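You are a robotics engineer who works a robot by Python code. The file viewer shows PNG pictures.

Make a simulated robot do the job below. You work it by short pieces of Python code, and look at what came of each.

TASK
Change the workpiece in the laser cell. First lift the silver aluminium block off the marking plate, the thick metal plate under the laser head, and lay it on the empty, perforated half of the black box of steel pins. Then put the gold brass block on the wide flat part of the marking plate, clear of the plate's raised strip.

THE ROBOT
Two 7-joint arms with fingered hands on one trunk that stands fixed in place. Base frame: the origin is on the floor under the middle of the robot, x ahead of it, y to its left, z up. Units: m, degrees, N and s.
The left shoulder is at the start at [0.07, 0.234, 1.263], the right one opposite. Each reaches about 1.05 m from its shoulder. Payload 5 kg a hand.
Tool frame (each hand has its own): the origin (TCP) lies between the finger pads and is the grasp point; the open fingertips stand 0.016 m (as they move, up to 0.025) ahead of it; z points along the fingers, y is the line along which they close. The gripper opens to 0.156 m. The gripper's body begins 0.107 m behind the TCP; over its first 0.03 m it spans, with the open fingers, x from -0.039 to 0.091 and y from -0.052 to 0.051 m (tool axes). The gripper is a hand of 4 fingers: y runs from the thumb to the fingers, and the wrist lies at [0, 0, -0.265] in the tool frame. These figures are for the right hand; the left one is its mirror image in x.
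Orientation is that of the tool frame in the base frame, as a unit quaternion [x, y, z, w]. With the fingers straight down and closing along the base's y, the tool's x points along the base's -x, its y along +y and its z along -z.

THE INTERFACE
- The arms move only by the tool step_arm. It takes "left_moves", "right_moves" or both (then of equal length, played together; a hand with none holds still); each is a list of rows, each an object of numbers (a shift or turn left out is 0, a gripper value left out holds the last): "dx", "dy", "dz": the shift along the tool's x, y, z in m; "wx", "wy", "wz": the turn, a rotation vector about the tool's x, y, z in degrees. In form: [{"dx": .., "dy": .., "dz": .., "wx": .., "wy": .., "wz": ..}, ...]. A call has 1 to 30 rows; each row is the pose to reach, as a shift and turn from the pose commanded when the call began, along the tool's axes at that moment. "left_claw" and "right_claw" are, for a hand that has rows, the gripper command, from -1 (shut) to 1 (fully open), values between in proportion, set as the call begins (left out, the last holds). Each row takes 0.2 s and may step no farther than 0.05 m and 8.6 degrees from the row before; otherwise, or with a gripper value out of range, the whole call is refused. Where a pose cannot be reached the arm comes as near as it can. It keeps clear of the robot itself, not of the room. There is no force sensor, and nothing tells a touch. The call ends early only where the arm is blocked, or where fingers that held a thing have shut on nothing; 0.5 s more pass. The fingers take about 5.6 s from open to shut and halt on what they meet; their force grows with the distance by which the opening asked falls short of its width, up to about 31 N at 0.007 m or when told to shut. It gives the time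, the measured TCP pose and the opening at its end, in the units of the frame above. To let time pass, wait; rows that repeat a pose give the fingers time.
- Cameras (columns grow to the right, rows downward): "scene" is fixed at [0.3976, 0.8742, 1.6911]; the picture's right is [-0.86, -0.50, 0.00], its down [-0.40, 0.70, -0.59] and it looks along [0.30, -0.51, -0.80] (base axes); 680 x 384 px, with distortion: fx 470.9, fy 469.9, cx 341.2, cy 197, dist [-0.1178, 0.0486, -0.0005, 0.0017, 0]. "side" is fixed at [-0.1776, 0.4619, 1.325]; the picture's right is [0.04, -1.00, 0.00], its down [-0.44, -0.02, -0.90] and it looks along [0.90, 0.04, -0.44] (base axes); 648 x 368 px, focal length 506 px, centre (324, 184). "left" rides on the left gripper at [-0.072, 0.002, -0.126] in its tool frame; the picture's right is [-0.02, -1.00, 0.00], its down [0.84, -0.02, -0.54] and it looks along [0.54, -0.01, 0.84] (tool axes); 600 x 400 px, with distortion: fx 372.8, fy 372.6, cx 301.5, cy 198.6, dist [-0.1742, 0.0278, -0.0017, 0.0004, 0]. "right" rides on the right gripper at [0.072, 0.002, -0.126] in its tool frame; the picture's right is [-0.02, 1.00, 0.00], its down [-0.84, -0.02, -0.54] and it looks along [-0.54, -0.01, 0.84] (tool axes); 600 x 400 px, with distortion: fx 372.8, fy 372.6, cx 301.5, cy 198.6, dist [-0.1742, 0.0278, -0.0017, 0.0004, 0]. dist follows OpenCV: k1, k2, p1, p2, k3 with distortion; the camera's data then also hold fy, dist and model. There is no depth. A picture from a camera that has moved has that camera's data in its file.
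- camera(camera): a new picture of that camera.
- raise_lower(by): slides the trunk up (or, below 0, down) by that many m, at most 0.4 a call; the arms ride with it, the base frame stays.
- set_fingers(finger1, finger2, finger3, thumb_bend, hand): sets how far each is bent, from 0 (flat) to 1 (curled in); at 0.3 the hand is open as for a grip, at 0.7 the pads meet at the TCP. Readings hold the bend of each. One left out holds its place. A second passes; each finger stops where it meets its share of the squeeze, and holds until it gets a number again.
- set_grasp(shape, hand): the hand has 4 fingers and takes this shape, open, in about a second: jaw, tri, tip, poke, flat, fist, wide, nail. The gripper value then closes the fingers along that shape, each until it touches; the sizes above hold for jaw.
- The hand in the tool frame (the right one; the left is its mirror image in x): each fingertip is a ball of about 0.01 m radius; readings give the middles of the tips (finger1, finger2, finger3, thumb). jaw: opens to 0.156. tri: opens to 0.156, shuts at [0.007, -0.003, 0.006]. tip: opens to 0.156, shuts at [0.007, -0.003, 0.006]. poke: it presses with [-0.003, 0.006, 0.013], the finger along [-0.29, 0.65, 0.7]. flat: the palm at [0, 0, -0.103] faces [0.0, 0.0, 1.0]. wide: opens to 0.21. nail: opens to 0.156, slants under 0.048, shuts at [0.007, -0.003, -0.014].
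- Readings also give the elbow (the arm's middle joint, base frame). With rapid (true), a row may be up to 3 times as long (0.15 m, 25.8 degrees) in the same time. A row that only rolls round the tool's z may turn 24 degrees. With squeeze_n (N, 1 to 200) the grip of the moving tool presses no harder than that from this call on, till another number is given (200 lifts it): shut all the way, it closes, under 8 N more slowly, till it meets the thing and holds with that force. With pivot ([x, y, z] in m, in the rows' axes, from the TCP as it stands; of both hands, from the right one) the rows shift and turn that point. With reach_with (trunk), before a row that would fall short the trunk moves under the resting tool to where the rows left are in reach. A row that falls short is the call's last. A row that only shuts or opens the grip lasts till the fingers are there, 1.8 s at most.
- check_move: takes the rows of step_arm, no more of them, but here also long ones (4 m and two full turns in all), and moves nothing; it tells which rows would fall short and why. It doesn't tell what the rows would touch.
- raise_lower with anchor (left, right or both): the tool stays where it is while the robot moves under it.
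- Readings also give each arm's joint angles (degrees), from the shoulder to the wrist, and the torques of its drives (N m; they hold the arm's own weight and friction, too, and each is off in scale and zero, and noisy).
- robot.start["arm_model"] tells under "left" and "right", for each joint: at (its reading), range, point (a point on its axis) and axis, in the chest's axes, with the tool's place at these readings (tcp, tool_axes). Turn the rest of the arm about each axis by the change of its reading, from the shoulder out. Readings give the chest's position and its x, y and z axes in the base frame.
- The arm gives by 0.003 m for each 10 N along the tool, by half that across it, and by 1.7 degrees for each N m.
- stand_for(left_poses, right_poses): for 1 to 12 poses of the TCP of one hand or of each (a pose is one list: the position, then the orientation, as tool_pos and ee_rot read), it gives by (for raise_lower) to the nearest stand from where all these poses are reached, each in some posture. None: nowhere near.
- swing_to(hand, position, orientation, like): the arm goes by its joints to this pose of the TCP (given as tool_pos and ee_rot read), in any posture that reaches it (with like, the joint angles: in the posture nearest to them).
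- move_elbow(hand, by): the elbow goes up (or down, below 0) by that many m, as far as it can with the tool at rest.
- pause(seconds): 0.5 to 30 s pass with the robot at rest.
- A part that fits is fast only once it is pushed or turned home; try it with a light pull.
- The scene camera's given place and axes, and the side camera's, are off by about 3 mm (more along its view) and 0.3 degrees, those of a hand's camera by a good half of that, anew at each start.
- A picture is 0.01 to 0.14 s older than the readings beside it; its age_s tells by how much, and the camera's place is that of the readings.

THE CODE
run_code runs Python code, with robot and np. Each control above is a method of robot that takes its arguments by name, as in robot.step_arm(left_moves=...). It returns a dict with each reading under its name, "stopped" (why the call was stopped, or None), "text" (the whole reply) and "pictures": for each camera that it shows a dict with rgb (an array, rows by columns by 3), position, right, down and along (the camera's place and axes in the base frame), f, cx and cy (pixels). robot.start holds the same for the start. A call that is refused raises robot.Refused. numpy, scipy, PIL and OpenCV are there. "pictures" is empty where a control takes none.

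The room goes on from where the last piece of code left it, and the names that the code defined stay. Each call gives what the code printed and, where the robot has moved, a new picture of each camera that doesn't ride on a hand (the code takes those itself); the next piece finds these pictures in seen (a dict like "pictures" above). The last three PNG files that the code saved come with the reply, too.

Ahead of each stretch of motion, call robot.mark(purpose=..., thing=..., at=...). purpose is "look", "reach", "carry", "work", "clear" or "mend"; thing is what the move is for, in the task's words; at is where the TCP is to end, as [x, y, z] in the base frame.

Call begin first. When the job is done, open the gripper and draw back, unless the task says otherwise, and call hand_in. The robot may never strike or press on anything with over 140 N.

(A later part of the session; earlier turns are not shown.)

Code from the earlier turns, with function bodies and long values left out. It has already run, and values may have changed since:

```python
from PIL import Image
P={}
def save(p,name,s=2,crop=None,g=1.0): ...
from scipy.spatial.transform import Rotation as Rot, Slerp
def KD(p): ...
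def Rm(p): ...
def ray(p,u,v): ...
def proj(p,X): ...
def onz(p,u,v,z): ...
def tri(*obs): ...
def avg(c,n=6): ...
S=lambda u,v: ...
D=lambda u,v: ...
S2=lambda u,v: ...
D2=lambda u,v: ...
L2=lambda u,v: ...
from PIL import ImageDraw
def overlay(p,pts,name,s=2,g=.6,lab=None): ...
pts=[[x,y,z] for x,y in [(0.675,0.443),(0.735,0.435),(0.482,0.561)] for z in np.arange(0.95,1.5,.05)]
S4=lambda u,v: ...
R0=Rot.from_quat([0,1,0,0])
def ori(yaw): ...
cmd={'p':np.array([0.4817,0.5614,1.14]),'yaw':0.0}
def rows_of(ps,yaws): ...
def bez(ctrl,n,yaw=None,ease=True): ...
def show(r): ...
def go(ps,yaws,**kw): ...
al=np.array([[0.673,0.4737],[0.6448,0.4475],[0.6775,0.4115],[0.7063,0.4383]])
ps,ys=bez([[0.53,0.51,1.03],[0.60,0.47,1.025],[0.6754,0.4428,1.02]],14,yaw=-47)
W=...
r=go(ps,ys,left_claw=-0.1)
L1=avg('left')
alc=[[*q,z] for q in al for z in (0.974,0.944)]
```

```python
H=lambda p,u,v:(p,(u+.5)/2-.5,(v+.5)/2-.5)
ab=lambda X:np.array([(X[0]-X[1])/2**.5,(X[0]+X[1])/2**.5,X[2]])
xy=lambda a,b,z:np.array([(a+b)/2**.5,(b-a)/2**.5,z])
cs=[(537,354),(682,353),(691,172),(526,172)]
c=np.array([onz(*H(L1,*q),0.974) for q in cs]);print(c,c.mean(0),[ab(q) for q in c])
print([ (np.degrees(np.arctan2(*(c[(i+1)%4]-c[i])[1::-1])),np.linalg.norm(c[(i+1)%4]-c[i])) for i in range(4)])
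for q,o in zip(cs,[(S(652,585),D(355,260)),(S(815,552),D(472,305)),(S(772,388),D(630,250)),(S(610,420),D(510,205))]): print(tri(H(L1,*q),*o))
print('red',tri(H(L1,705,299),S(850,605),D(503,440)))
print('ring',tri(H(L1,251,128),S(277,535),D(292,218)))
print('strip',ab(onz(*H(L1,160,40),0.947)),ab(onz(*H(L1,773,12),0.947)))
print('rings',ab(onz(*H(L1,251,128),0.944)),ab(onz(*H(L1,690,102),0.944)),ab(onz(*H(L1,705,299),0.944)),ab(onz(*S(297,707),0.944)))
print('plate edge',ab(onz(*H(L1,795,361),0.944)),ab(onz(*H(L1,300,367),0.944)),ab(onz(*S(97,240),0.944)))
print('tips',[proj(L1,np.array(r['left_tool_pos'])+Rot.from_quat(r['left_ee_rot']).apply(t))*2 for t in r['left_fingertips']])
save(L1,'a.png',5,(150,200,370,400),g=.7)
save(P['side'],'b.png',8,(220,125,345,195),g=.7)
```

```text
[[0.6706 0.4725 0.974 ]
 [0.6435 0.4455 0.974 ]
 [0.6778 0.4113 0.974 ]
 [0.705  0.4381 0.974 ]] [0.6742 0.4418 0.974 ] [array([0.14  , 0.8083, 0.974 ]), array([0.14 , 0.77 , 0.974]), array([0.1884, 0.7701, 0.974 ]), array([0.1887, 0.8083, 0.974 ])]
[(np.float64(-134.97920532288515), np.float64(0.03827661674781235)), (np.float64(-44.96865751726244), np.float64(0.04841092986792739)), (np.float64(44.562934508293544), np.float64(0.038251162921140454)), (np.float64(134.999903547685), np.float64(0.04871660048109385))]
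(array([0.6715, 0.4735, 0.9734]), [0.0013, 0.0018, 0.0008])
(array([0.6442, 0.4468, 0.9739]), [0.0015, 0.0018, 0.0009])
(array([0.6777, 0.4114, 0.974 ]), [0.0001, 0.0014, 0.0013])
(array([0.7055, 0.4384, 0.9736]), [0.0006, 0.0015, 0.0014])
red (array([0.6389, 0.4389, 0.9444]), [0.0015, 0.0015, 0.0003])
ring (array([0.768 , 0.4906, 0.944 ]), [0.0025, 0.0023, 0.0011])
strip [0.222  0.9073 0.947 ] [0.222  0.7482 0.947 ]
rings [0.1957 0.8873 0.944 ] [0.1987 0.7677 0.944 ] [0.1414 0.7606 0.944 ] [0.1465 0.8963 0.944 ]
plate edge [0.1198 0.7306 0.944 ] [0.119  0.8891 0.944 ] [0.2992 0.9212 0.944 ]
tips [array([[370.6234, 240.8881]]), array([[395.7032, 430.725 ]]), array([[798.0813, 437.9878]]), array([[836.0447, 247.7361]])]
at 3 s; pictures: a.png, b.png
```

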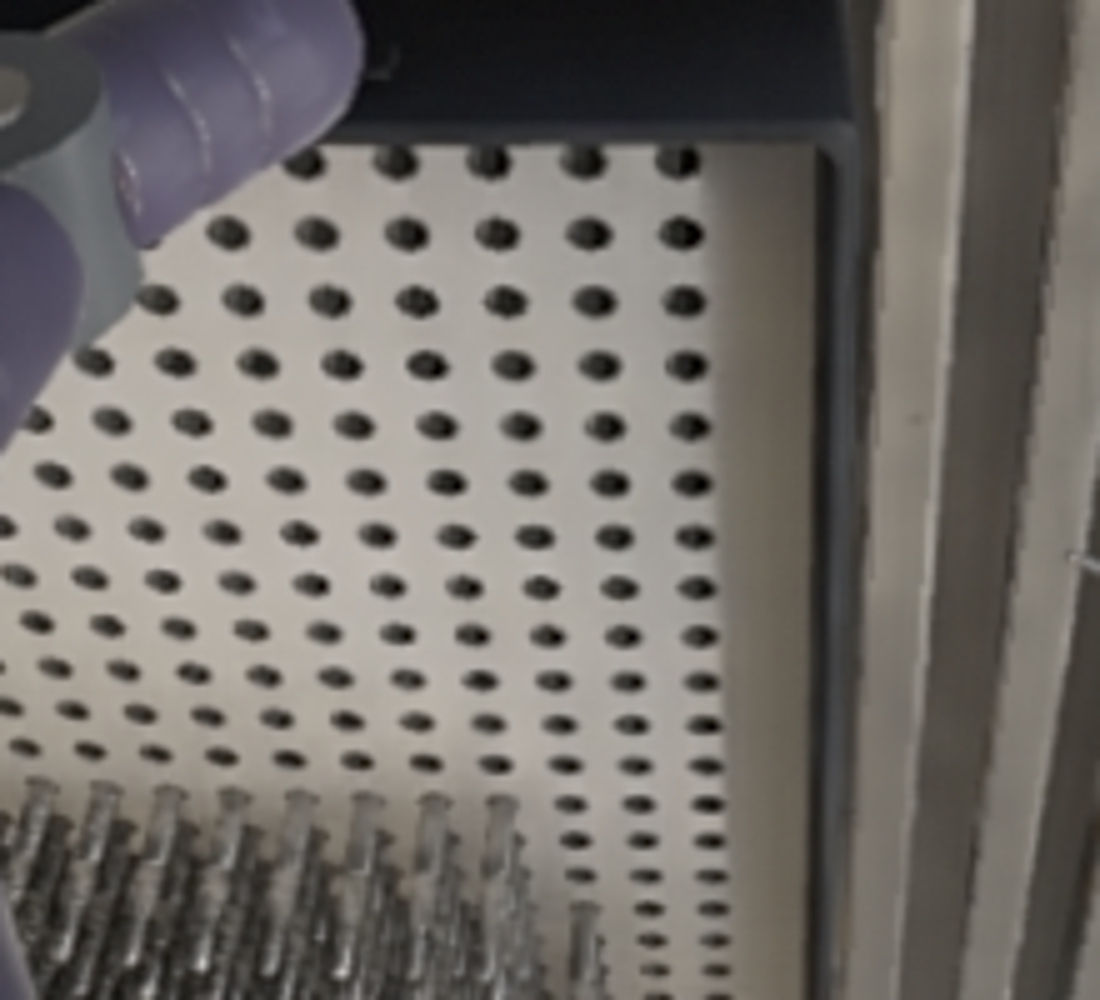

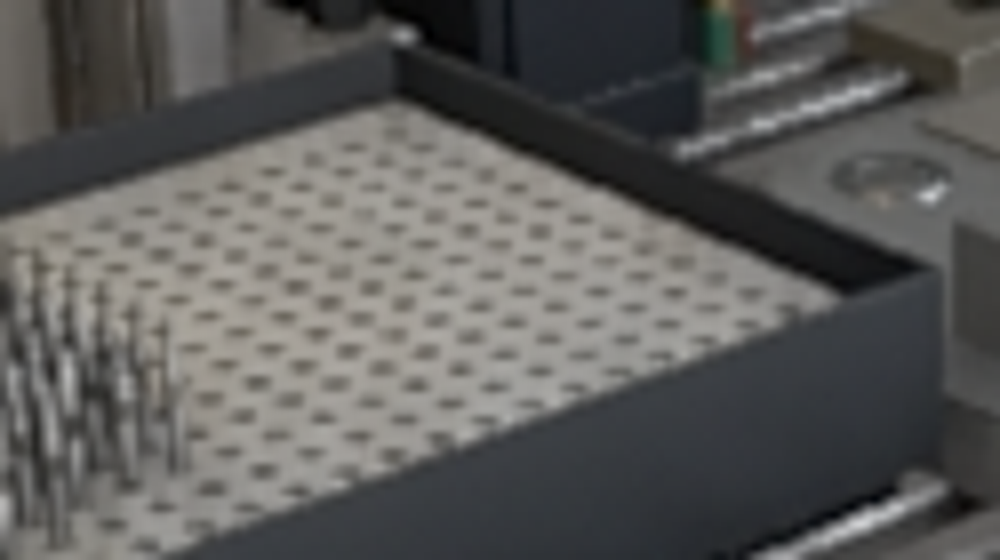

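```python
Z=lambda u,v:(L1,150+(u+.5)/5-.5,200+(v+.5)/5-.5)
D8=lambda u,v:(P['side'],220+(u+.5)/8-.5,125+(v+.5)/8-.5)
for o in [(Z(677,161),S4(448,85)),(Z(681,233),S4(454,107)),(Z(569,803),S4(471,365)),(Z(582,161),S4(422,91)),(D8(397,132),S4(103,161)),(D8(397,97),S4(62,146))]:
    X,e=tri(*o);print(X,ab(X),e)
```

```text
[0.6332 0.5014 0.9613] [0.0932 0.8023 0.9613] [0.0009, 0.0009]
[0.6249 0.5098 0.9613] [0.0814 0.8024 0.9613] [0.001, 0.001]
[0.5545 0.6137 0.966 ] [-0.0418  0.826   0.966 ] [0.0016, 0.0016]
[0.6417 0.51   0.9612] [0.0931 0.8144 0.9612] [0.0009, 0.0009]
[0.7451 0.6122 0.9635] [0.094  0.9597 0.9635] [0.0013, 0.0013]
[0.7651 0.6154 0.9647] [0.1058 0.9761 0.9647] [0.0018, 0.0018]
at 3 s; pictures: none, as the robot has not moved
```

```python
g=xy(0.1644,0.7897,0.9665)
robot.mark(purpose="reach",thing="silver aluminium block",at=g.tolist())
ps,ys=bez([g],5,yaw=-45)
r=go(ps,ys,left_claw=-0.28)
r=go([g],[-45],left_claw=-1,squeeze_n=18)
L2_=avg('left',3);save(L2_,'a.png',g=.7)
```

```text
stopped None
clock 4.6
left_tool_pos [0.6757, 0.4417, 0.9665]
left_ee_rot [0.385, 0.923, 0.0, -0.001]
left_width 0.0568
left_bend [0.56, 0.56, 0.56, 0.55]
left_fingertips [[-0.0227, 0.038, 0.0071], [0.0216, 0.0375, 0.0066], [0.0219, -0.0367, 0.0061], [-0.0216, -0.0372, 0.0057]]
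left_joint angles [53.9, 54.5, -37.5, 70.8, -116.8, 102.7, -131.3]
left_joint torques [33.63, 11.56, 15.17, 6.78, 1.02, 0.11, 0.01]
left_elbow [0.2645, 0.5078, 1.1525]
chest position [-0.0003, -0.0001, 1.2625]
cmd {'p': array([0.6747, 0.4422, 0.9665]), 'yaw': -45.0}
stopped None
clock 6.2
left_tool_pos [0.6758, 0.4417, 0.9663]
left_ee_rot [0.385, 0.923, 0.0, -0.001]
left_width 0.0362
left_bend [0.61, 0.61, 0.62, 0.61]
left_fingertips [[-0.0222, 0.0267, 0.0055], [0.0226, 0.0278, 0.006], [0.0218, -0.0259, 0.0056], [-0.0217, -0.0255, 0.0061]]
left_joint angles [53.9, 54.5, -37.5, 70.9, -116.8, 102.7, -131.4]
left_joint torques [33.89, 12.46, 15.62, 6.63, 1.01, -0.03, 0.02]
left_elbow [0.2639, 0.5071, 1.1547]
chest position [-0.0002, -0.0001, 1.2625]
cmd {'p': array([0.6747, 0.4422, 0.9665]), 'yaw': -45.0}
at 6 s; pictures: scene, side, a.png
```

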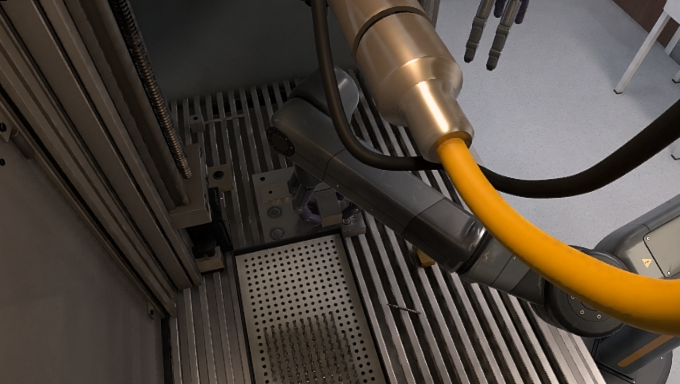

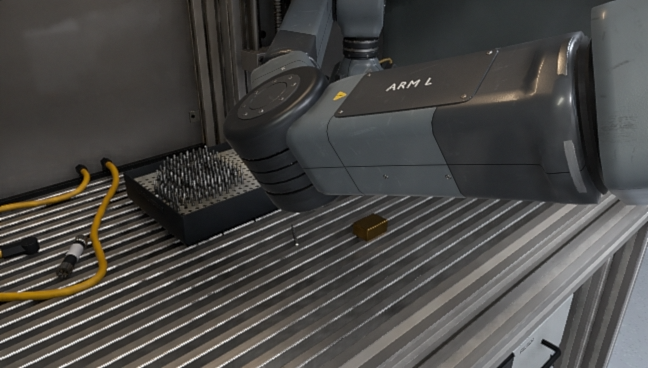

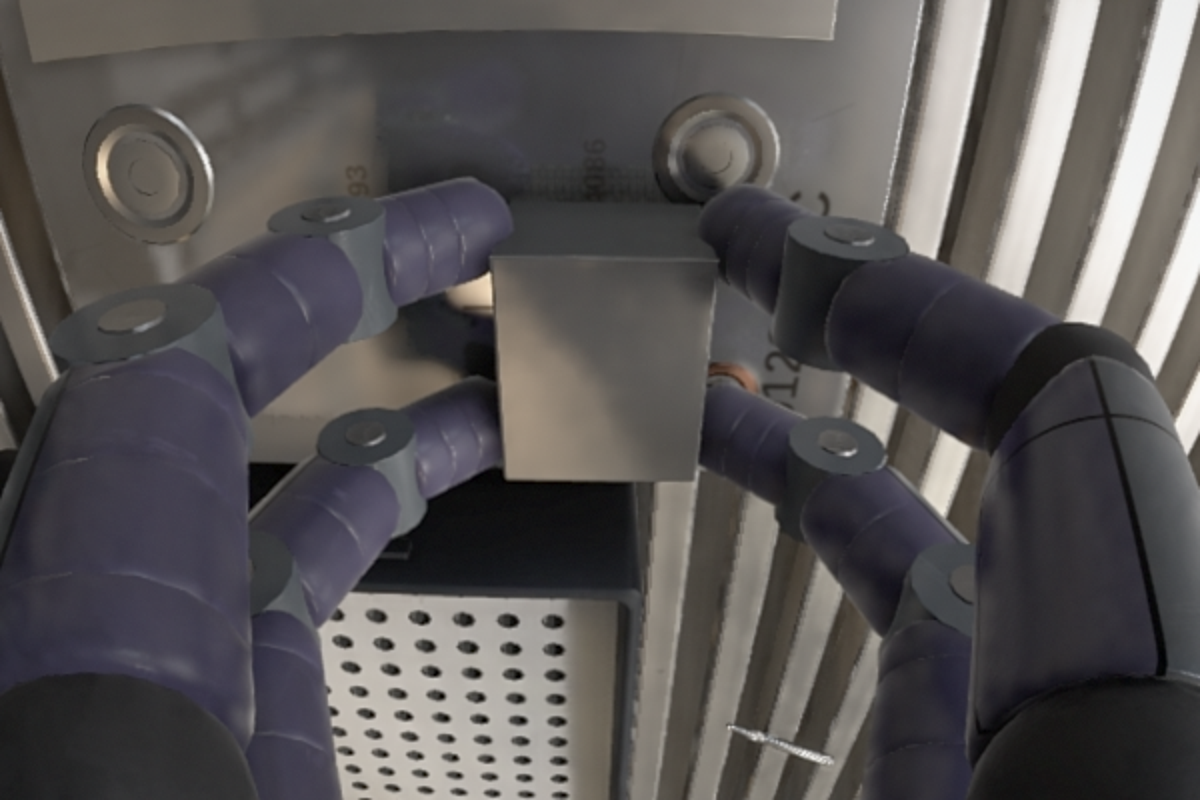

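```python
for q in [(355,580),(405,570),(340,635),(450,535)]: print(ab(onz(*S2(*q),0.922)))
print('knob',ab(tri(S2(410,487),D2(524,223))[0]))
for z in (1.1,1.15,1.2): print(z,ab(onz(*S2(418,420),z)),ab(onz(*S2(400,287),z)))
print('j6 cap',[onz(*S2(778,367),1.406)])
t=xy(0.037,0.868,0.998)
ps,ys=bez([cmd['p']+[0,0,0.06],cmd['p']+[0,0,0.075],xy(0.10,0.83,1.03),t+[0,0,0.04],t],14)
print(np.array([ab(p) for p in ps]))
print(robot.check_move(left_moves=rows_of(ps,ys))['text'])
```

```text
[0.0865 1.0932 0.922 ]
[0.0855 1.0476 0.922 ]
[0.0364 1.1098 0.922 ]
[0.1111 1.0032 0.922 ]
knob [0.1212 1.0196 1.0035]
1.1 [0.1138 0.9917 1.1   ] [0.2597 0.9944 1.1   ]
1.15 [0.0757 0.9839 1.15  ] [0.2092 0.9863 1.15  ]
1.2 [0.0376 0.9761 1.2   ] [0.1588 0.9783 1.2   ]
j6 cap [array([0.4784, 0.6623, 1.406 ])]
[[0.1644 0.7897 0.9722]
 [0.1643 0.7898 0.9818]
 [0.1636 0.7902 0.995 ]
 [0.1601 0.7924 1.0106]
 [0.1491 0.7992 1.0238]
 [0.1326 0.8094 1.0298]
 [0.1145 0.8206 1.0316]
 [0.0964 0.8318 1.0311]
 [0.079  0.8424 1.0291]
 [0.0633 0.852  1.0255]
 [0.0503 0.8599 1.0199]
 [0.0413 0.8654 1.0121]
 [0.0376 0.8677 1.0037]
 [0.037  0.868  0.998 ]]
every row is in reach
left fingertips at the last pose, as now bent (base frame): [[0.675, 0.591, 0.993], [0.644, 0.622, 0.993], [0.607, 0.585, 0.993], [0.638, 0.554, 0.993]]
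at 6 s; pictures: scene, side
```

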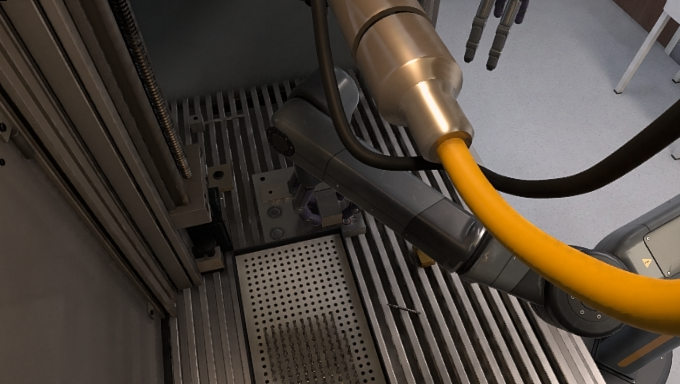

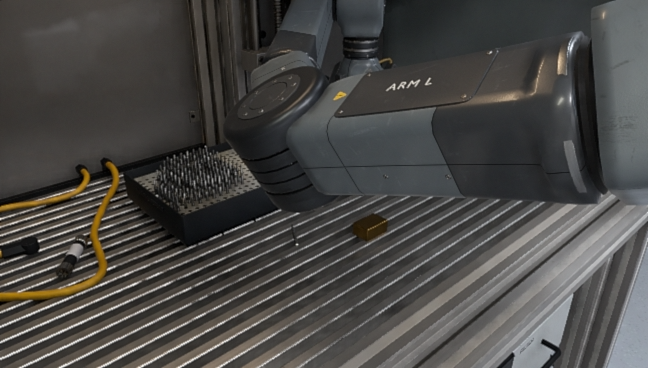

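```python
robot.mark(purpose="carry",thing="silver aluminium block",at=xy(0.037,0.868,0.9845).tolist())
r=go(ps,ys)
L3=avg('left',3);save(L3,'a.png',g=.7)
```

```text
stopped None
clock 9.6
left_tool_pos [0.6411, 0.5879, 0.9997]
left_ee_rot [0.381, 0.925, 0.0, 0.0]
left_width 0.0362
left_bend [0.61, 0.61, 0.62, 0.61]
left_fingertips [[-0.0222, 0.0267, 0.0055], [0.0226, 0.0278, 0.006], [0.0218, -0.0259, 0.0056], [-0.0217, -0.0255, 0.0061]]
left_joint angles [54.6, 63.8, -34.3, 62.2, -114.5, 102.6, -146.5]
left_joint torques [30.91, 15.89, 15.65, 6.66, 1.07, 0.2, -0.05]
left_elbow [0.2269, 0.5409, 1.1865]
chest position [-0.0002, 0.0001, 1.2632]
cmd {'p': array([0.6399, 0.5876, 0.998 ]), 'yaw': -45.0}
at 10 s; pictures: scene, side, a.png
```

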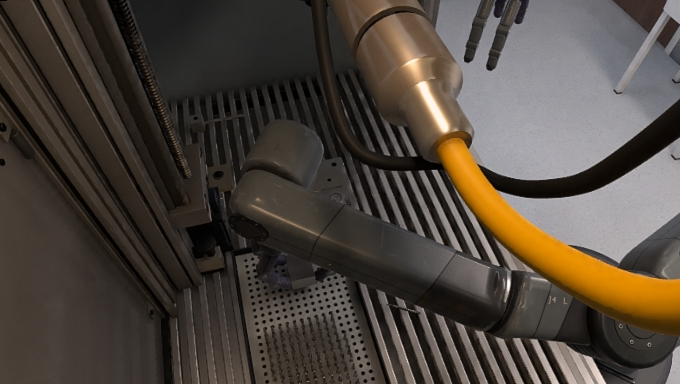

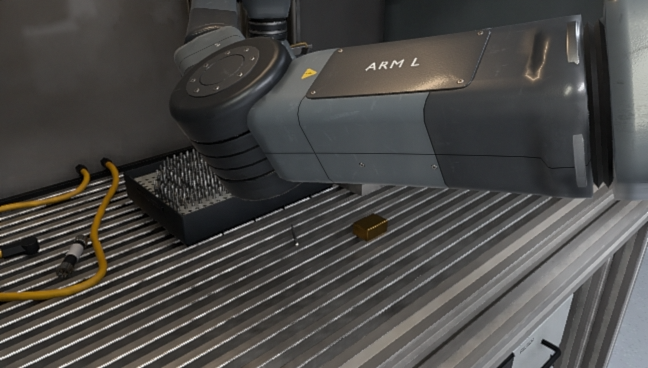

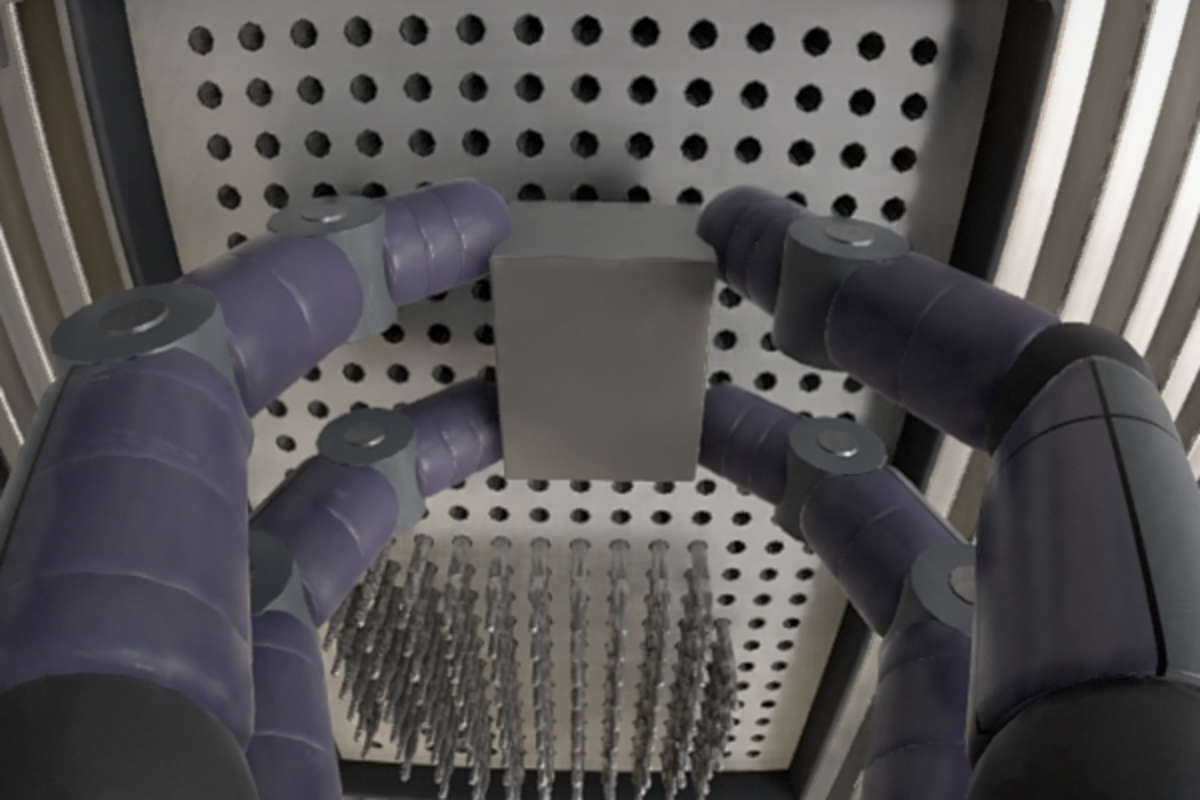

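```python
for o in [(H(L3,924,50),Z(677,161)),(H(L3,914,105),Z(681,233)),(H(L3,871,45),Z(582,161)),(H(L3,736,547),Z(569,803)),(H(L3,924,50),S4(448,85)),(H(L3,201,40),S4(103,161),D8(397,132))]:
    X,e=tri(*o);print(ab(X),e)
print(np.linalg.norm(onz(*H(L3,924,50),0.962)-onz(*H(L3,201,40),0.962)))
# plate level by the hand camera alone
print(tri(H(L1,251,128),H(L2_,149,173)),tri(H(L1,690,102),H(L2_,717,152)),tri(H(L1,160,40),H(L2_,33,61)),tri(H(L1,773,12),H(L2_,834,40)))
```

```text
[0.0927 0.8014 0.9611] [0.0002, 0.0002]
[0.0807 0.8013 0.9609] [0.0002, 0.0002]
[0.0926 0.8133 0.9609] [0.0002, 0.0002]
[-0.0512  0.8254  0.9606] [0.0004, 0.0004]
[0.0925 0.8028 0.9633] [0.0007, 0.0007]
[0.093  0.9579 0.9637] [0.0023, 0.0023, 0.0015]
0.1547021603512933
(array([0.7668, 0.4908, 0.9402]), [0.0003, 0.0003]) (array([0.6804, 0.4029, 0.9304]), [0.0003, 0.0003]) (array([0.7998, 0.4858, 0.9441]), [0.0002, 0.0002]) (array([0.6854, 0.3714, 0.9429]), [0.0004, 0.0004])
at 10 s; pictures: none, as the robot has not moved
```

```python
t=xy(0.037,0.868,0.9835)
ps,ys=bez([t],3)
r=go(ps,ys)
L4=avg('left',3);save(L4,'a.png',g=.7)
```

```text
stopped None
clock 10.7
left_tool_pos [0.6401, 0.587, 0.9852]
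left_ee_rot [0.381, 0.925, 0.0, 0.0]
left_width 0.0361
left_bend [0.61, 0.61, 0.62, 0.61]
left_fingertips [[-0.0222, 0.0267, 0.0055], [0.0226, 0.0278, 0.006], [0.0217, -0.0252, 0.0051], [-0.0217, -0.0255, 0.0061]]
left_joint angles [53.2, 63.8, -34.5, 62.3, -114.1, 101.0, -146.4]
left_joint torques [28.82, 15.43, 14.45, 5.92, 1.19, 0.12, -0.01]
left_elbow [0.2225, 0.5419, 1.1814]
chest position [0.0007, 0.0005, 1.2635]
cmd {'p': array([0.6399, 0.5876, 0.9835]), 'yaw': -45.0}
at 11 s; pictures: scene, side, a.png
```

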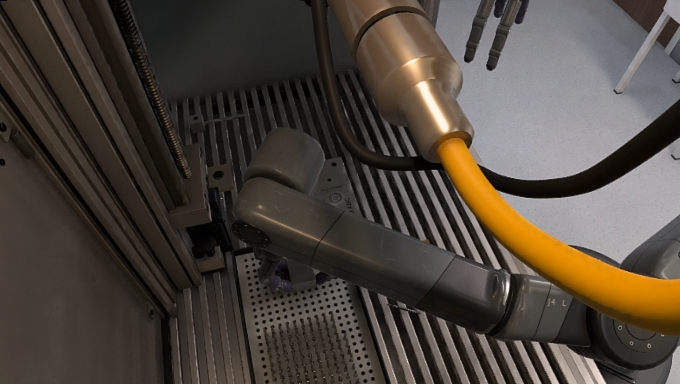

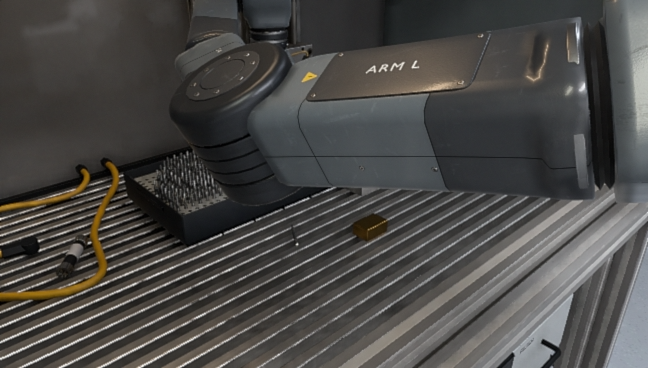

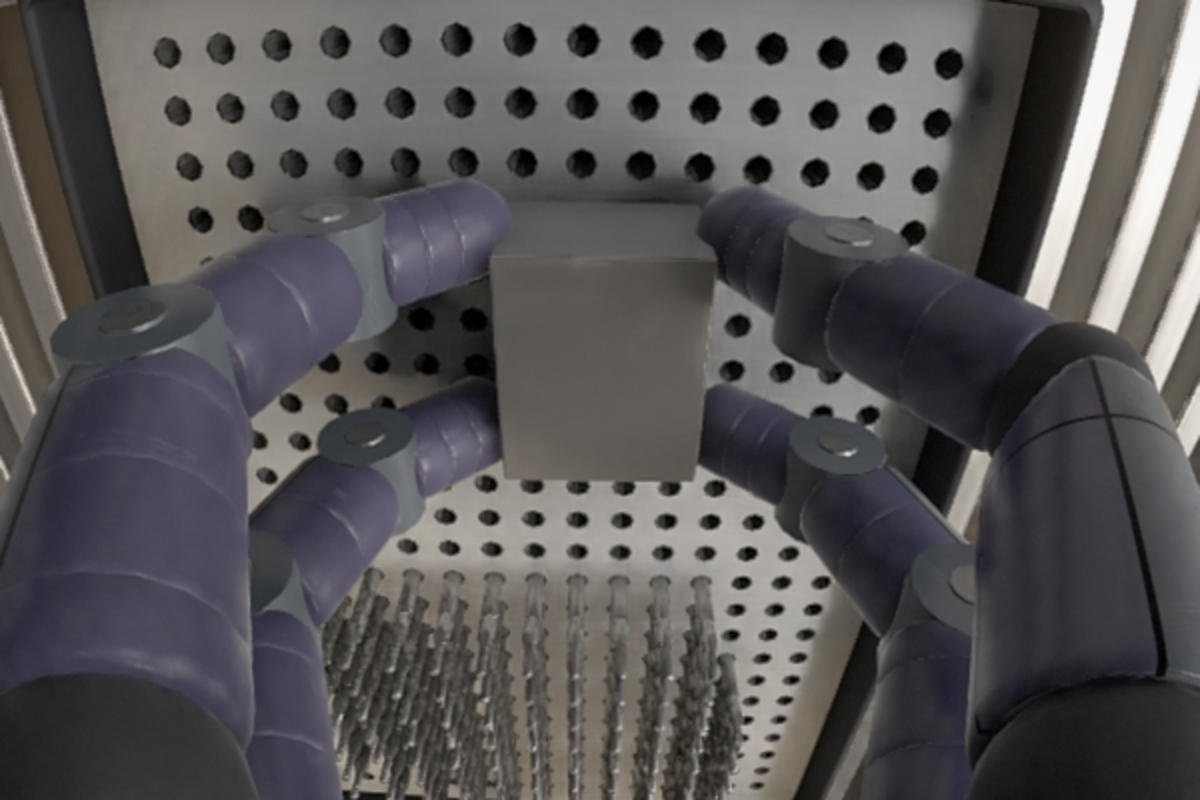

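```python
robot.mark(purpose="clear",thing="silver aluminium block",at=cmd['p'].tolist())
r=go([cmd['p']],[-45],left_claw=-0.25)
h=xy(0.0412,0.6404,0.985)
ps,ys=bez([cmd['p']+[0,0,0.06],cmd['p']+[0,0,0.08],xy(0.04,0.72,1.05),h+[0,0,0.05],h],15)
print(np.array([ab(p) for p in ps]))
c=robot.check_move(left_moves=rows_of(ps,ys))['text'];print(c)
if r['left_width']>0.052 and c.startswith('every'):
    robot.mark(purpose="reach",thing="gold brass block",at=h.tolist())
    r=go(ps,ys)
    L5=avg('left',4);save(L5,'a.png',g=.7)
```

```text
stopped None
clock 11.8
left_tool_pos [0.6406, 0.5889, 0.9847]
left_ee_rot [0.381, 0.925, 0.0, -0.001]
left_width 0.0586
left_bend [0.55, 0.55, 0.56, 0.55]
left_fingertips [[-0.022, 0.039, 0.0055], [0.0218, 0.0394, 0.0057], [0.0217, -0.0376, 0.0059], [-0.0218, -0.0378, 0.0063]]
left_joint angles [53.2, 63.8, -34.5, 62.2, -114.1, 101.0, -146.4]
left_joint torques [29.97, 15.13, 14.43, 5.79, 0.98, 0.05, -0.06]
left_elbow [0.2225, 0.5419, 1.1814]
chest position [0.0007, 0.0005, 1.2634]
cmd {'p': array([0.6399, 0.5876, 0.9835]), 'yaw': -45.0}
[[0.037  0.868  0.9908]
 [0.037  0.8675 1.0029]
 [0.0371 0.8642 1.0189]
 [0.0373 0.8518 1.0347]
 [0.0377 0.8301 1.0435]
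 [0.0382 0.8043 1.0467]
 [0.0388 0.7769 1.0466]
 [0.0393 0.749  1.0442]
 [0.0398 0.7219 1.0398]
 [0.0402 0.6966 1.0335]
 [0.0406 0.6745 1.0254]
 [0.0409 0.6569 1.0152]
 [0.0411 0.6457 1.0034]
 [0.0412 0.6411 0.9923]
 [0.0412 0.6404 0.985 ]]
every row is in reach
left fingertips at the last pose, as now bent (base frame): [[0.526, 0.436, 0.98], [0.495, 0.467, 0.98], [0.44, 0.412, 0.98], [0.471, 0.381, 0.98]]
stopped None
clock 15.3
left_tool_pos [0.4824, 0.4225, 0.9852]
left_ee_rot [0.381, 0.925, 0.0, -0.001]
left_width 0.0591
left_bend [0.55, 0.55, 0.55, 0.55]
left_fingertips [[-0.022, 0.039, 0.0055], [0.0218, 0.0394, 0.0057], [0.0217, -0.0376, 0.0059], [-0.0218, -0.0378, 0.0063]]
left_joint angles [32.5, 93.1, -35.6, 109.7, -88.6, 86.3, -116.9]
left_joint torques [17.7, 17.49, 16.8, -1.96, 1.02, 0.05, -0.06]
left_elbow [0.0915, 0.5866, 1.2761]
chest position [0.0005, 0.0006, 1.2634]
cmd {'p': array([0.482 , 0.4237, 0.985 ]), 'yaw': -45.0}
at 15 s; pictures: scene, side, a.png
```

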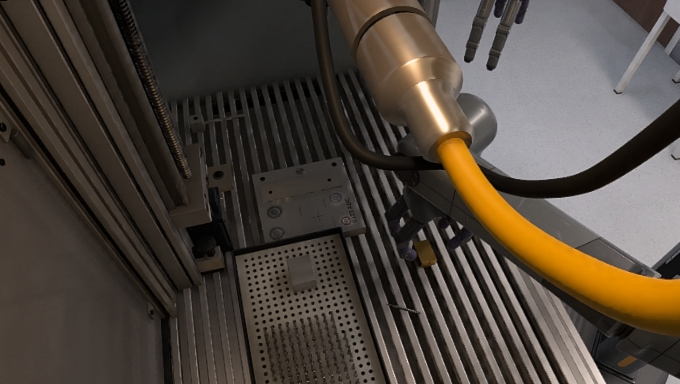

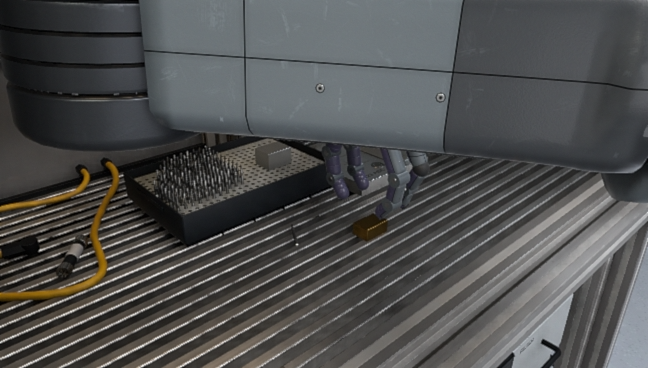

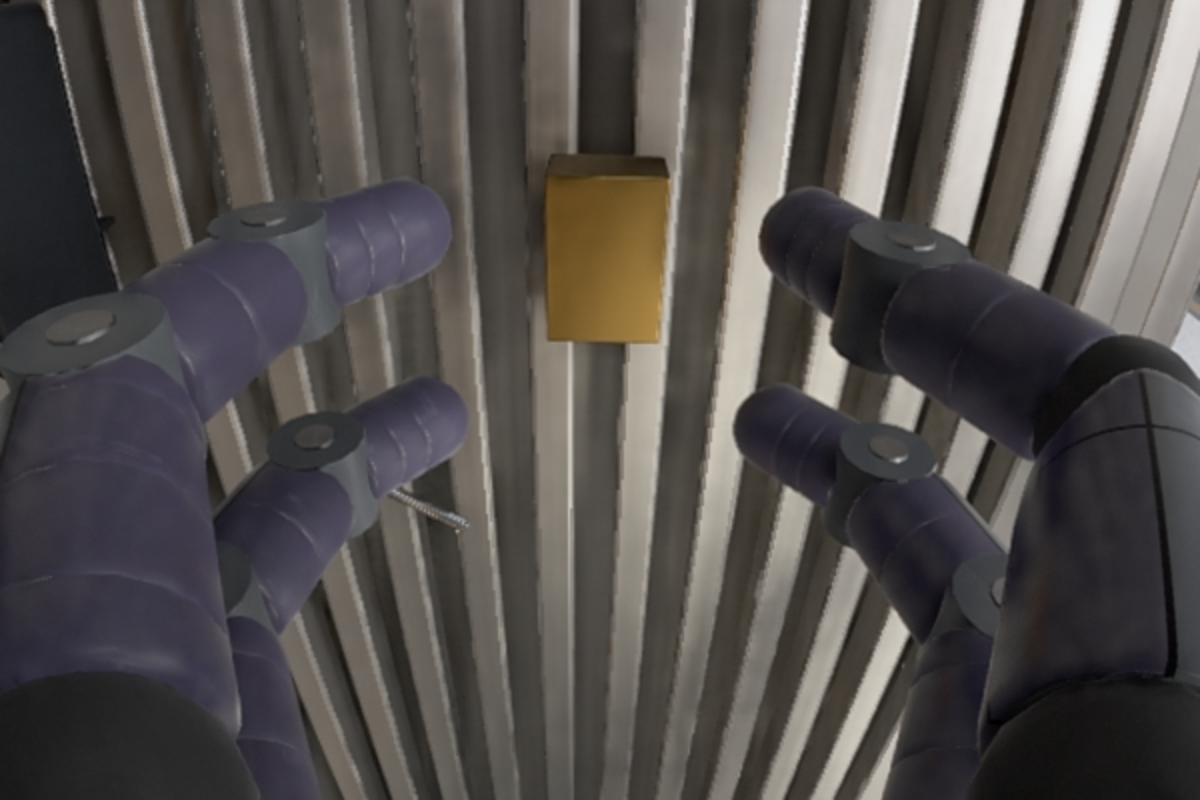

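```python
L8=lambda u,v:(P['left'],400+(u+.5)/8-.5,20+(v+.5)/8-.5)
cs=[(659,343),(669,178),(546,176),(548,340)]
os_=[(L8(363,620),D(580,880)),(L8(678,372),D(738,800)),(L8(540,165),D(625,750)),(L8(220,427),D(468,830))]
Xs=[]
for q,o in zip(cs,os_):
    X,e=tri(H(L5,*q),*o);X2,e2=tri(H(L5,*q),o[0]);print(ab(X),e,ab(X2),e2);Xs.append(ab(X))
print(np.mean(Xs,0))
print('bottom',ab(tri(H(L5,551,154),L8(475,138))[0]),ab(tri(H(L5,665,156),D(735,885))[0]))
for z in (0.939,0.941,0.942):
    c=np.array([ab(onz(*H(L5,*q),z)) for q in cs]);print(z,c.mean(0),c[1]-c[0],c[2]-c[1])
print('tcp',ab(r['left_tool_pos']))
save(L5,'a.png',8,(240,60,370,190),g=.7)
Sc=avg('scene');save(Sc,'b.png',8,(240,145,390,260),g=.7)
```

```text
[0.0203 0.6257 0.9402] [0.0015, 0.0021, 0.0013] [0.0189 0.6244 0.9354] [0.0006, 0.0006]
[0.0645 0.6259 0.94  ] [0.0013, 0.0017, 0.0008] [0.0641 0.6248 0.936 ] [0.0009, 0.0009]
[0.0643 0.6549 0.9388] [0.0008, 0.0015, 0.0009] [0.0638 0.6545 0.9356] [0.0005, 0.0005]
[0.0201 0.6546 0.9385] [0.0008, 0.0018, 0.0013] [0.019  0.6544 0.9354] [0.0005, 0.0005]
[0.0423 0.6403 0.9394]
bottom [0.0638 0.6544 0.9159] [0.066  0.6258 0.9216]
0.939 [0.0433 0.64   0.939 ] [0.0443 0.0005 0.    ] [-0.0004  0.0288  0.    ]
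0.941 [0.0442 0.64   0.941 ] [0.0438 0.0005 0.    ] [-0.0004  0.0285  0.    ]
0.942 [0.0446 0.6401 0.942 ] [0.0435 0.0005 0.    ] [-0.0004  0.0283  0.    ]
tcp [0.0424 0.6399 0.9852]
at 15 s; pictures: a.png, b.png
```

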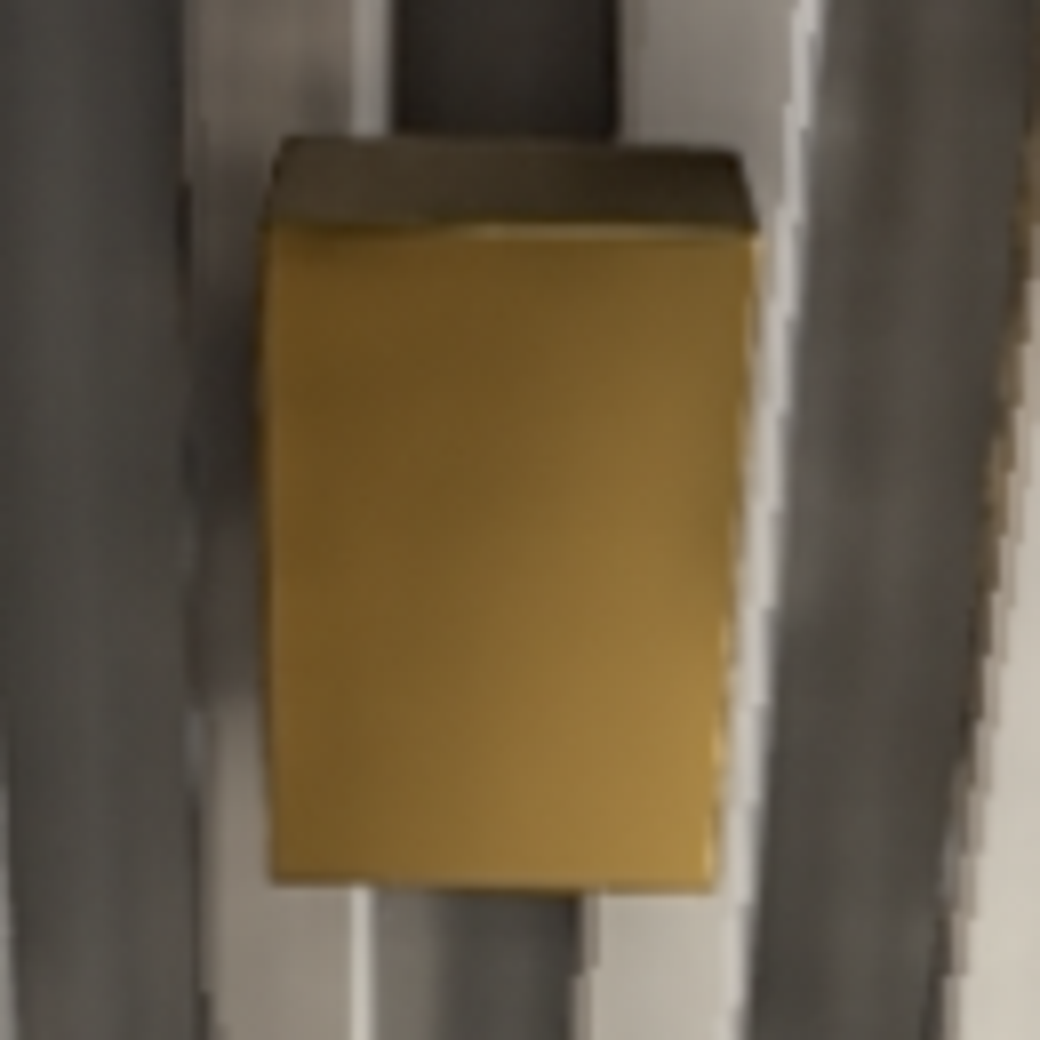

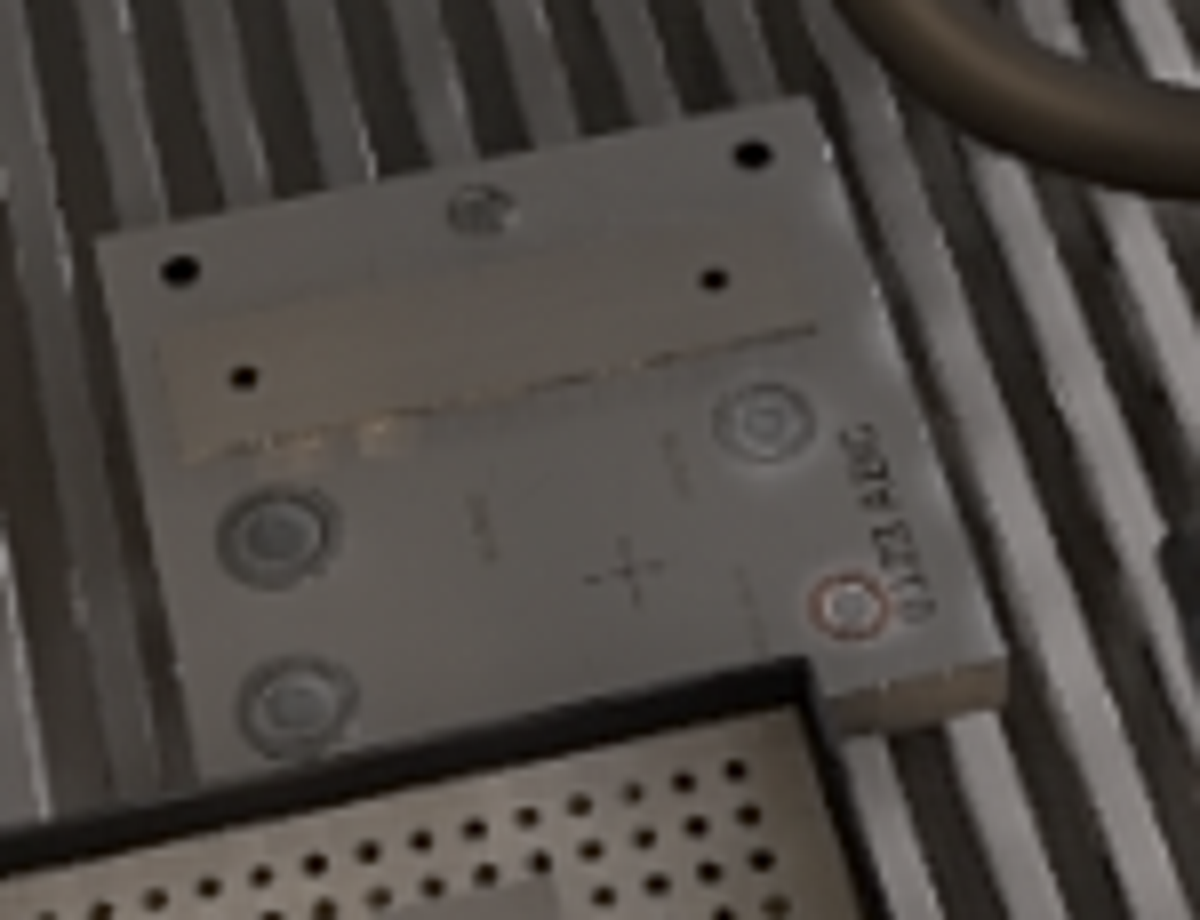

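```python
from scipy.optimize import least_squares
obs=dict(
 h1=(S(180,270),D(507,121)),h2=(S(752,155),D(954,285)),s1=(S(244,377),D(425,158)),s2=(S(713,279),D(780,292)),
 pc=(S(1002,655),D(537,515),H(L1,795,361)),pcb=(S(1000,705),D(537,600)),
 al1=(S(652,585),D(355,260),H(L1,537,354)),al2=(S(815,552),D(472,305),H(L1,682,353)),al3=(S(772,388),D(630,250),H(L1,691,172)),al4=(S(610,420),H(L1,526,172)),
 red=(S(850,605),D(503,440),H(L1,705,299)),
 st1=(H(L1,160,40),H(L2_,33,61),D(315,160)),st2=(H(L1,773,12),H(L2_,834,40),D(793,342),S(818,324)),
 o1=(H(L3,924,50),Z(677,161),S4(448,85),H(L4,948,63),H(L2_,553,621)),o2=(H(L3,914,105),Z(681,233),S4(454,107),H(L4,936,123),H(L2_,553,649)),
 o3=(H(L3,201,40),S4(103,161),D8(397,132),H(L4,167,52)),o4=(H(L3,736,547),Z(569,803),H(L4,741,582),S4(478,392)),
 br1=(H(L5,659,343),*os_[0]),br2=(H(L5,669,178),*os_[1]),br3=(H(L5,546,176),*os_[2]),br4=(H(L5,548,340),*os_[3]),
 bb3=(H(L5,551,154),L8(475,138)),bb2=(H(L5,665,156),D(735,885)),
 drill=(L2(667,207),D2(594,489),S2(838,627),H(L5,468,526),H(L1,824,661)),box3=(L2(318,282),D2(366,433)))
names=list(obs);X0=np.array([tri(*obs[n])[0] for n in names])
hands=[P['left'],L1,L2_,L3,L4,L5]
def adj(p,x):
    if p is P['scene']: d=x[0:6]
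    elif p is P['side']: d=x[6:12]
    else:
        d=x[12:18].copy()
        for i,hh in enumerate(hands):
            if hh is p: d=d+x[18+6*i:24+6*i]
    q=dict(p);R=Rm(p);q['position']=p['position']+R.T@d[:3];R2=Rot.from_rotvec(d[3:]).as_matrix()@R
    q['right'],q['down'],q['along']=R2;return q
sig=np.r_[[.002,.002,.004,.004,.004,.004]*2,[.0012,.0012,.0024,.0022,.0022,.0022],[.0004]*3+[.001]*3]
sig=np.r_[sig[:18],np.tile(sig[18:],6)]
def res(x):
    out=[x[:54]/sig];X=x[54:].reshape(-1,3)
    for n,Xi in zip(names,X):
        for p,u,v in obs[n]: out.append((proj(adj(p,x),Xi)[0]-[u,v])/0.5)
    return np.concatenate(out)
sol=least_squares(res,np.r_[np.zeros(54),X0.ravel()],loss='soft_l1',x_scale=.001,max_nfev=30)
print(sol.x[:18].reshape(3,6),np.sqrt(np.mean(sol.fun**2)))
for n,Xi in zip(names,sol.x[54:].reshape(-1,3)): print(n,ab(Xi))
print('cross',ab(onz(adj(P['scene'],sol.x),*S(628,573)[1:],sol.x[54:].reshape(-1,3)[names.index('red')][2])))
```

```text
[[ 0.0005 -0.0001  0.0028  0.0009 -0.0024  0.0037]
 [-0.0001  0.0007 -0.0008  0.0036  0.0002  0.002 ]
 [ 0.0008  0.0008  0.0001 -0.003   0.0009 -0.0011]] 2.193572851728002
h1 [0.2831 0.8991 0.9416]
h2 [0.2833 0.7487 0.9417]
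s1 [0.2425 0.8891 0.9447]
s2 [0.2429 0.7691 0.9451]
pc [0.1182 0.7294 0.9417]
pcb [0.1181 0.7291 0.9209]
al1 [0.1383 0.8081 0.9714]
al2 [0.1383 0.7693 0.9716]
al3 [0.1874 0.7691 0.9712]
al4 [0.1877 0.8081 0.9712]
red [0.1402 0.7599 0.942 ]
st1 [0.222  0.9091 0.9432]
st2 [0.2221 0.7474 0.9451]
o1 [0.0922 0.8009 0.9616]
o2 [0.0803 0.8011 0.9618]
o3 [0.0921 0.9564 0.9605]
o4 [-0.0519  0.8247  0.9599]
br1 [0.0196 0.6243 0.9377]
br2 [0.0643 0.6247 0.9377]
br3 [0.0639 0.654  0.9368]
br4 [0.0193 0.6539 0.9366]
bb3 [0.0641 0.654  0.9175]
bb2 [0.0647 0.6244 0.9187]
drill [-0.0641  0.6844  0.9204]
box3 [-0.1868  0.7819  0.9734]
cross [0.1633 0.8096 0.942 ]
at 15 s; pictures: none, as the robot has not moved
```

```python
g=xy(0.0403,0.6400,0.9365)
robot.mark(purpose="reach",thing="gold brass block",at=g.tolist())
ps,ys=bez([g],5)
r=go(ps,ys,left_claw=-0.42)
L6=avg('left',3);save(L6,'a.png',g=.7)
print(ab(r['left_tool_pos']))
```

```text
stopped None
clock 16.9
left_tool_pos [0.4816, 0.4236, 0.9362]
left_ee_rot [0.381, 0.925, 0.0, 0.0]
left_width 0.0446
left_bend [0.59, 0.58, 0.59, 0.59]
left_fingertips [[-0.022, 0.0316, 0.0062], [0.0219, 0.0327, 0.0056], [0.0216, -0.0321, 0.006], [-0.0221, -0.0328, 0.0064]]
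left_joint angles [29.5, 92.1, -38.5, 109.0, -91.2, 81.0, -116.9]
left_joint torques [16.97, 19.02, 16.59, -0.23, 1.09, 0.03, -0.01]
left_elbow [0.0962, 0.5867, 1.2681]
chest position [0.0006, 0.0004, 1.2634]
cmd {'p': array([0.481 , 0.4241, 0.9365]), 'yaw': -45.0}
[0.041  0.6401 0.9362]
at 17 s; pictures: scene, side, a.png
```

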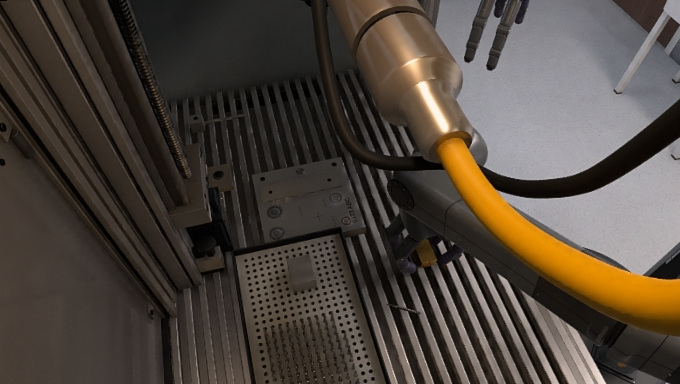

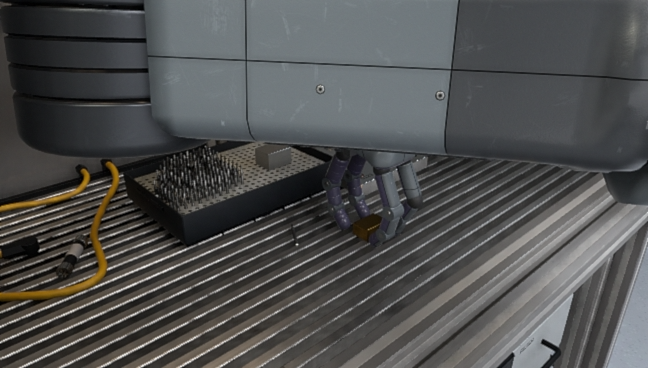

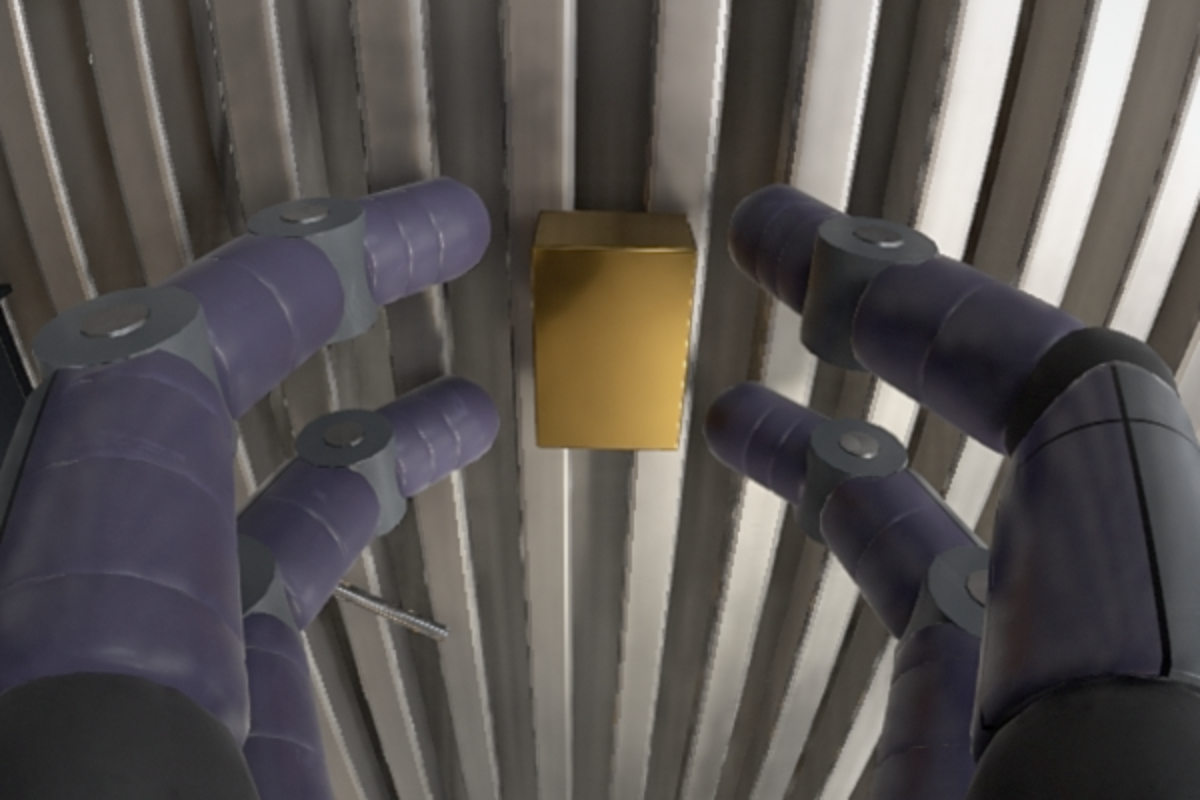

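```python
r=go([cmd['p']],[-45],left_claw=-1,squeeze_n=20)
L7=avg('left',3);save(L7,'a.png',g=.7)
t=xy(0.1635,0.812,0.973)
ps,ys=bez([cmd['p']+[0,0,0.07],xy(0.05,0.645,1.025),xy(0.165,0.72,1.02),t+[0,0,0.045],t],16)
print(np.array([ab(p) for p in ps]))
print(robot.check_move(left_moves=rows_of(ps,ys))['text'])
```

```text
stopped None
clock 18.9
left_tool_pos [0.4817, 0.4237, 0.9357]
left_ee_rot [0.381, 0.925, 0.001, -0.001]
left_width 0.0259
left_bend [0.64, 0.63, 0.63, 0.63]
left_fingertips [[-0.0222, 0.0215, 0.0064], [0.0217, 0.0213, 0.0059], [0.0214, -0.0233, 0.0065], [-0.0214, -0.021, 0.0054]]
left_joint angles [29.5, 92.0, -38.4, 109.0, -91.4, 81.1, -116.7]
left_joint torques [18.91, 16.98, 17.51, 1.33, 1.63, 0.14, -0.13]
left_elbow [0.094, 0.5875, 1.2723]
chest position [0.0009, 0.0008, 1.2634]
cmd {'p': array([0.481 , 0.4241, 0.9365]), 'yaw': -45.0}
[[0.0403 0.64   0.943 ]
 [0.0407 0.6402 0.9535]
 [0.0422 0.6412 0.9676]
 [0.0473 0.6447 0.9841]
 [0.0586 0.6533 0.9988]
 [0.0744 0.6669 1.0081]
 [0.0915 0.6836 1.0131]
 [0.1083 0.7022 1.0153]
 [0.1238 0.7221 1.0153]
 [0.1373 0.7424 1.0136]
 [0.1482 0.7622 1.0102]
 [0.1561 0.7804 1.0051]
 [0.1609 0.7958 0.9979]
 [0.163  0.8065 0.9887]
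 [0.1635 0.8112 0.9794]
 [0.1635 0.812  0.973 ]]
every row is in reach
left fingertips at the last pose, as now bent (base frame): [[0.722, 0.458, 0.968], [0.691, 0.49, 0.968], [0.659, 0.458, 0.968], [0.691, 0.428, 0.968]]
at 19 s; pictures: scene, side, a.png
```

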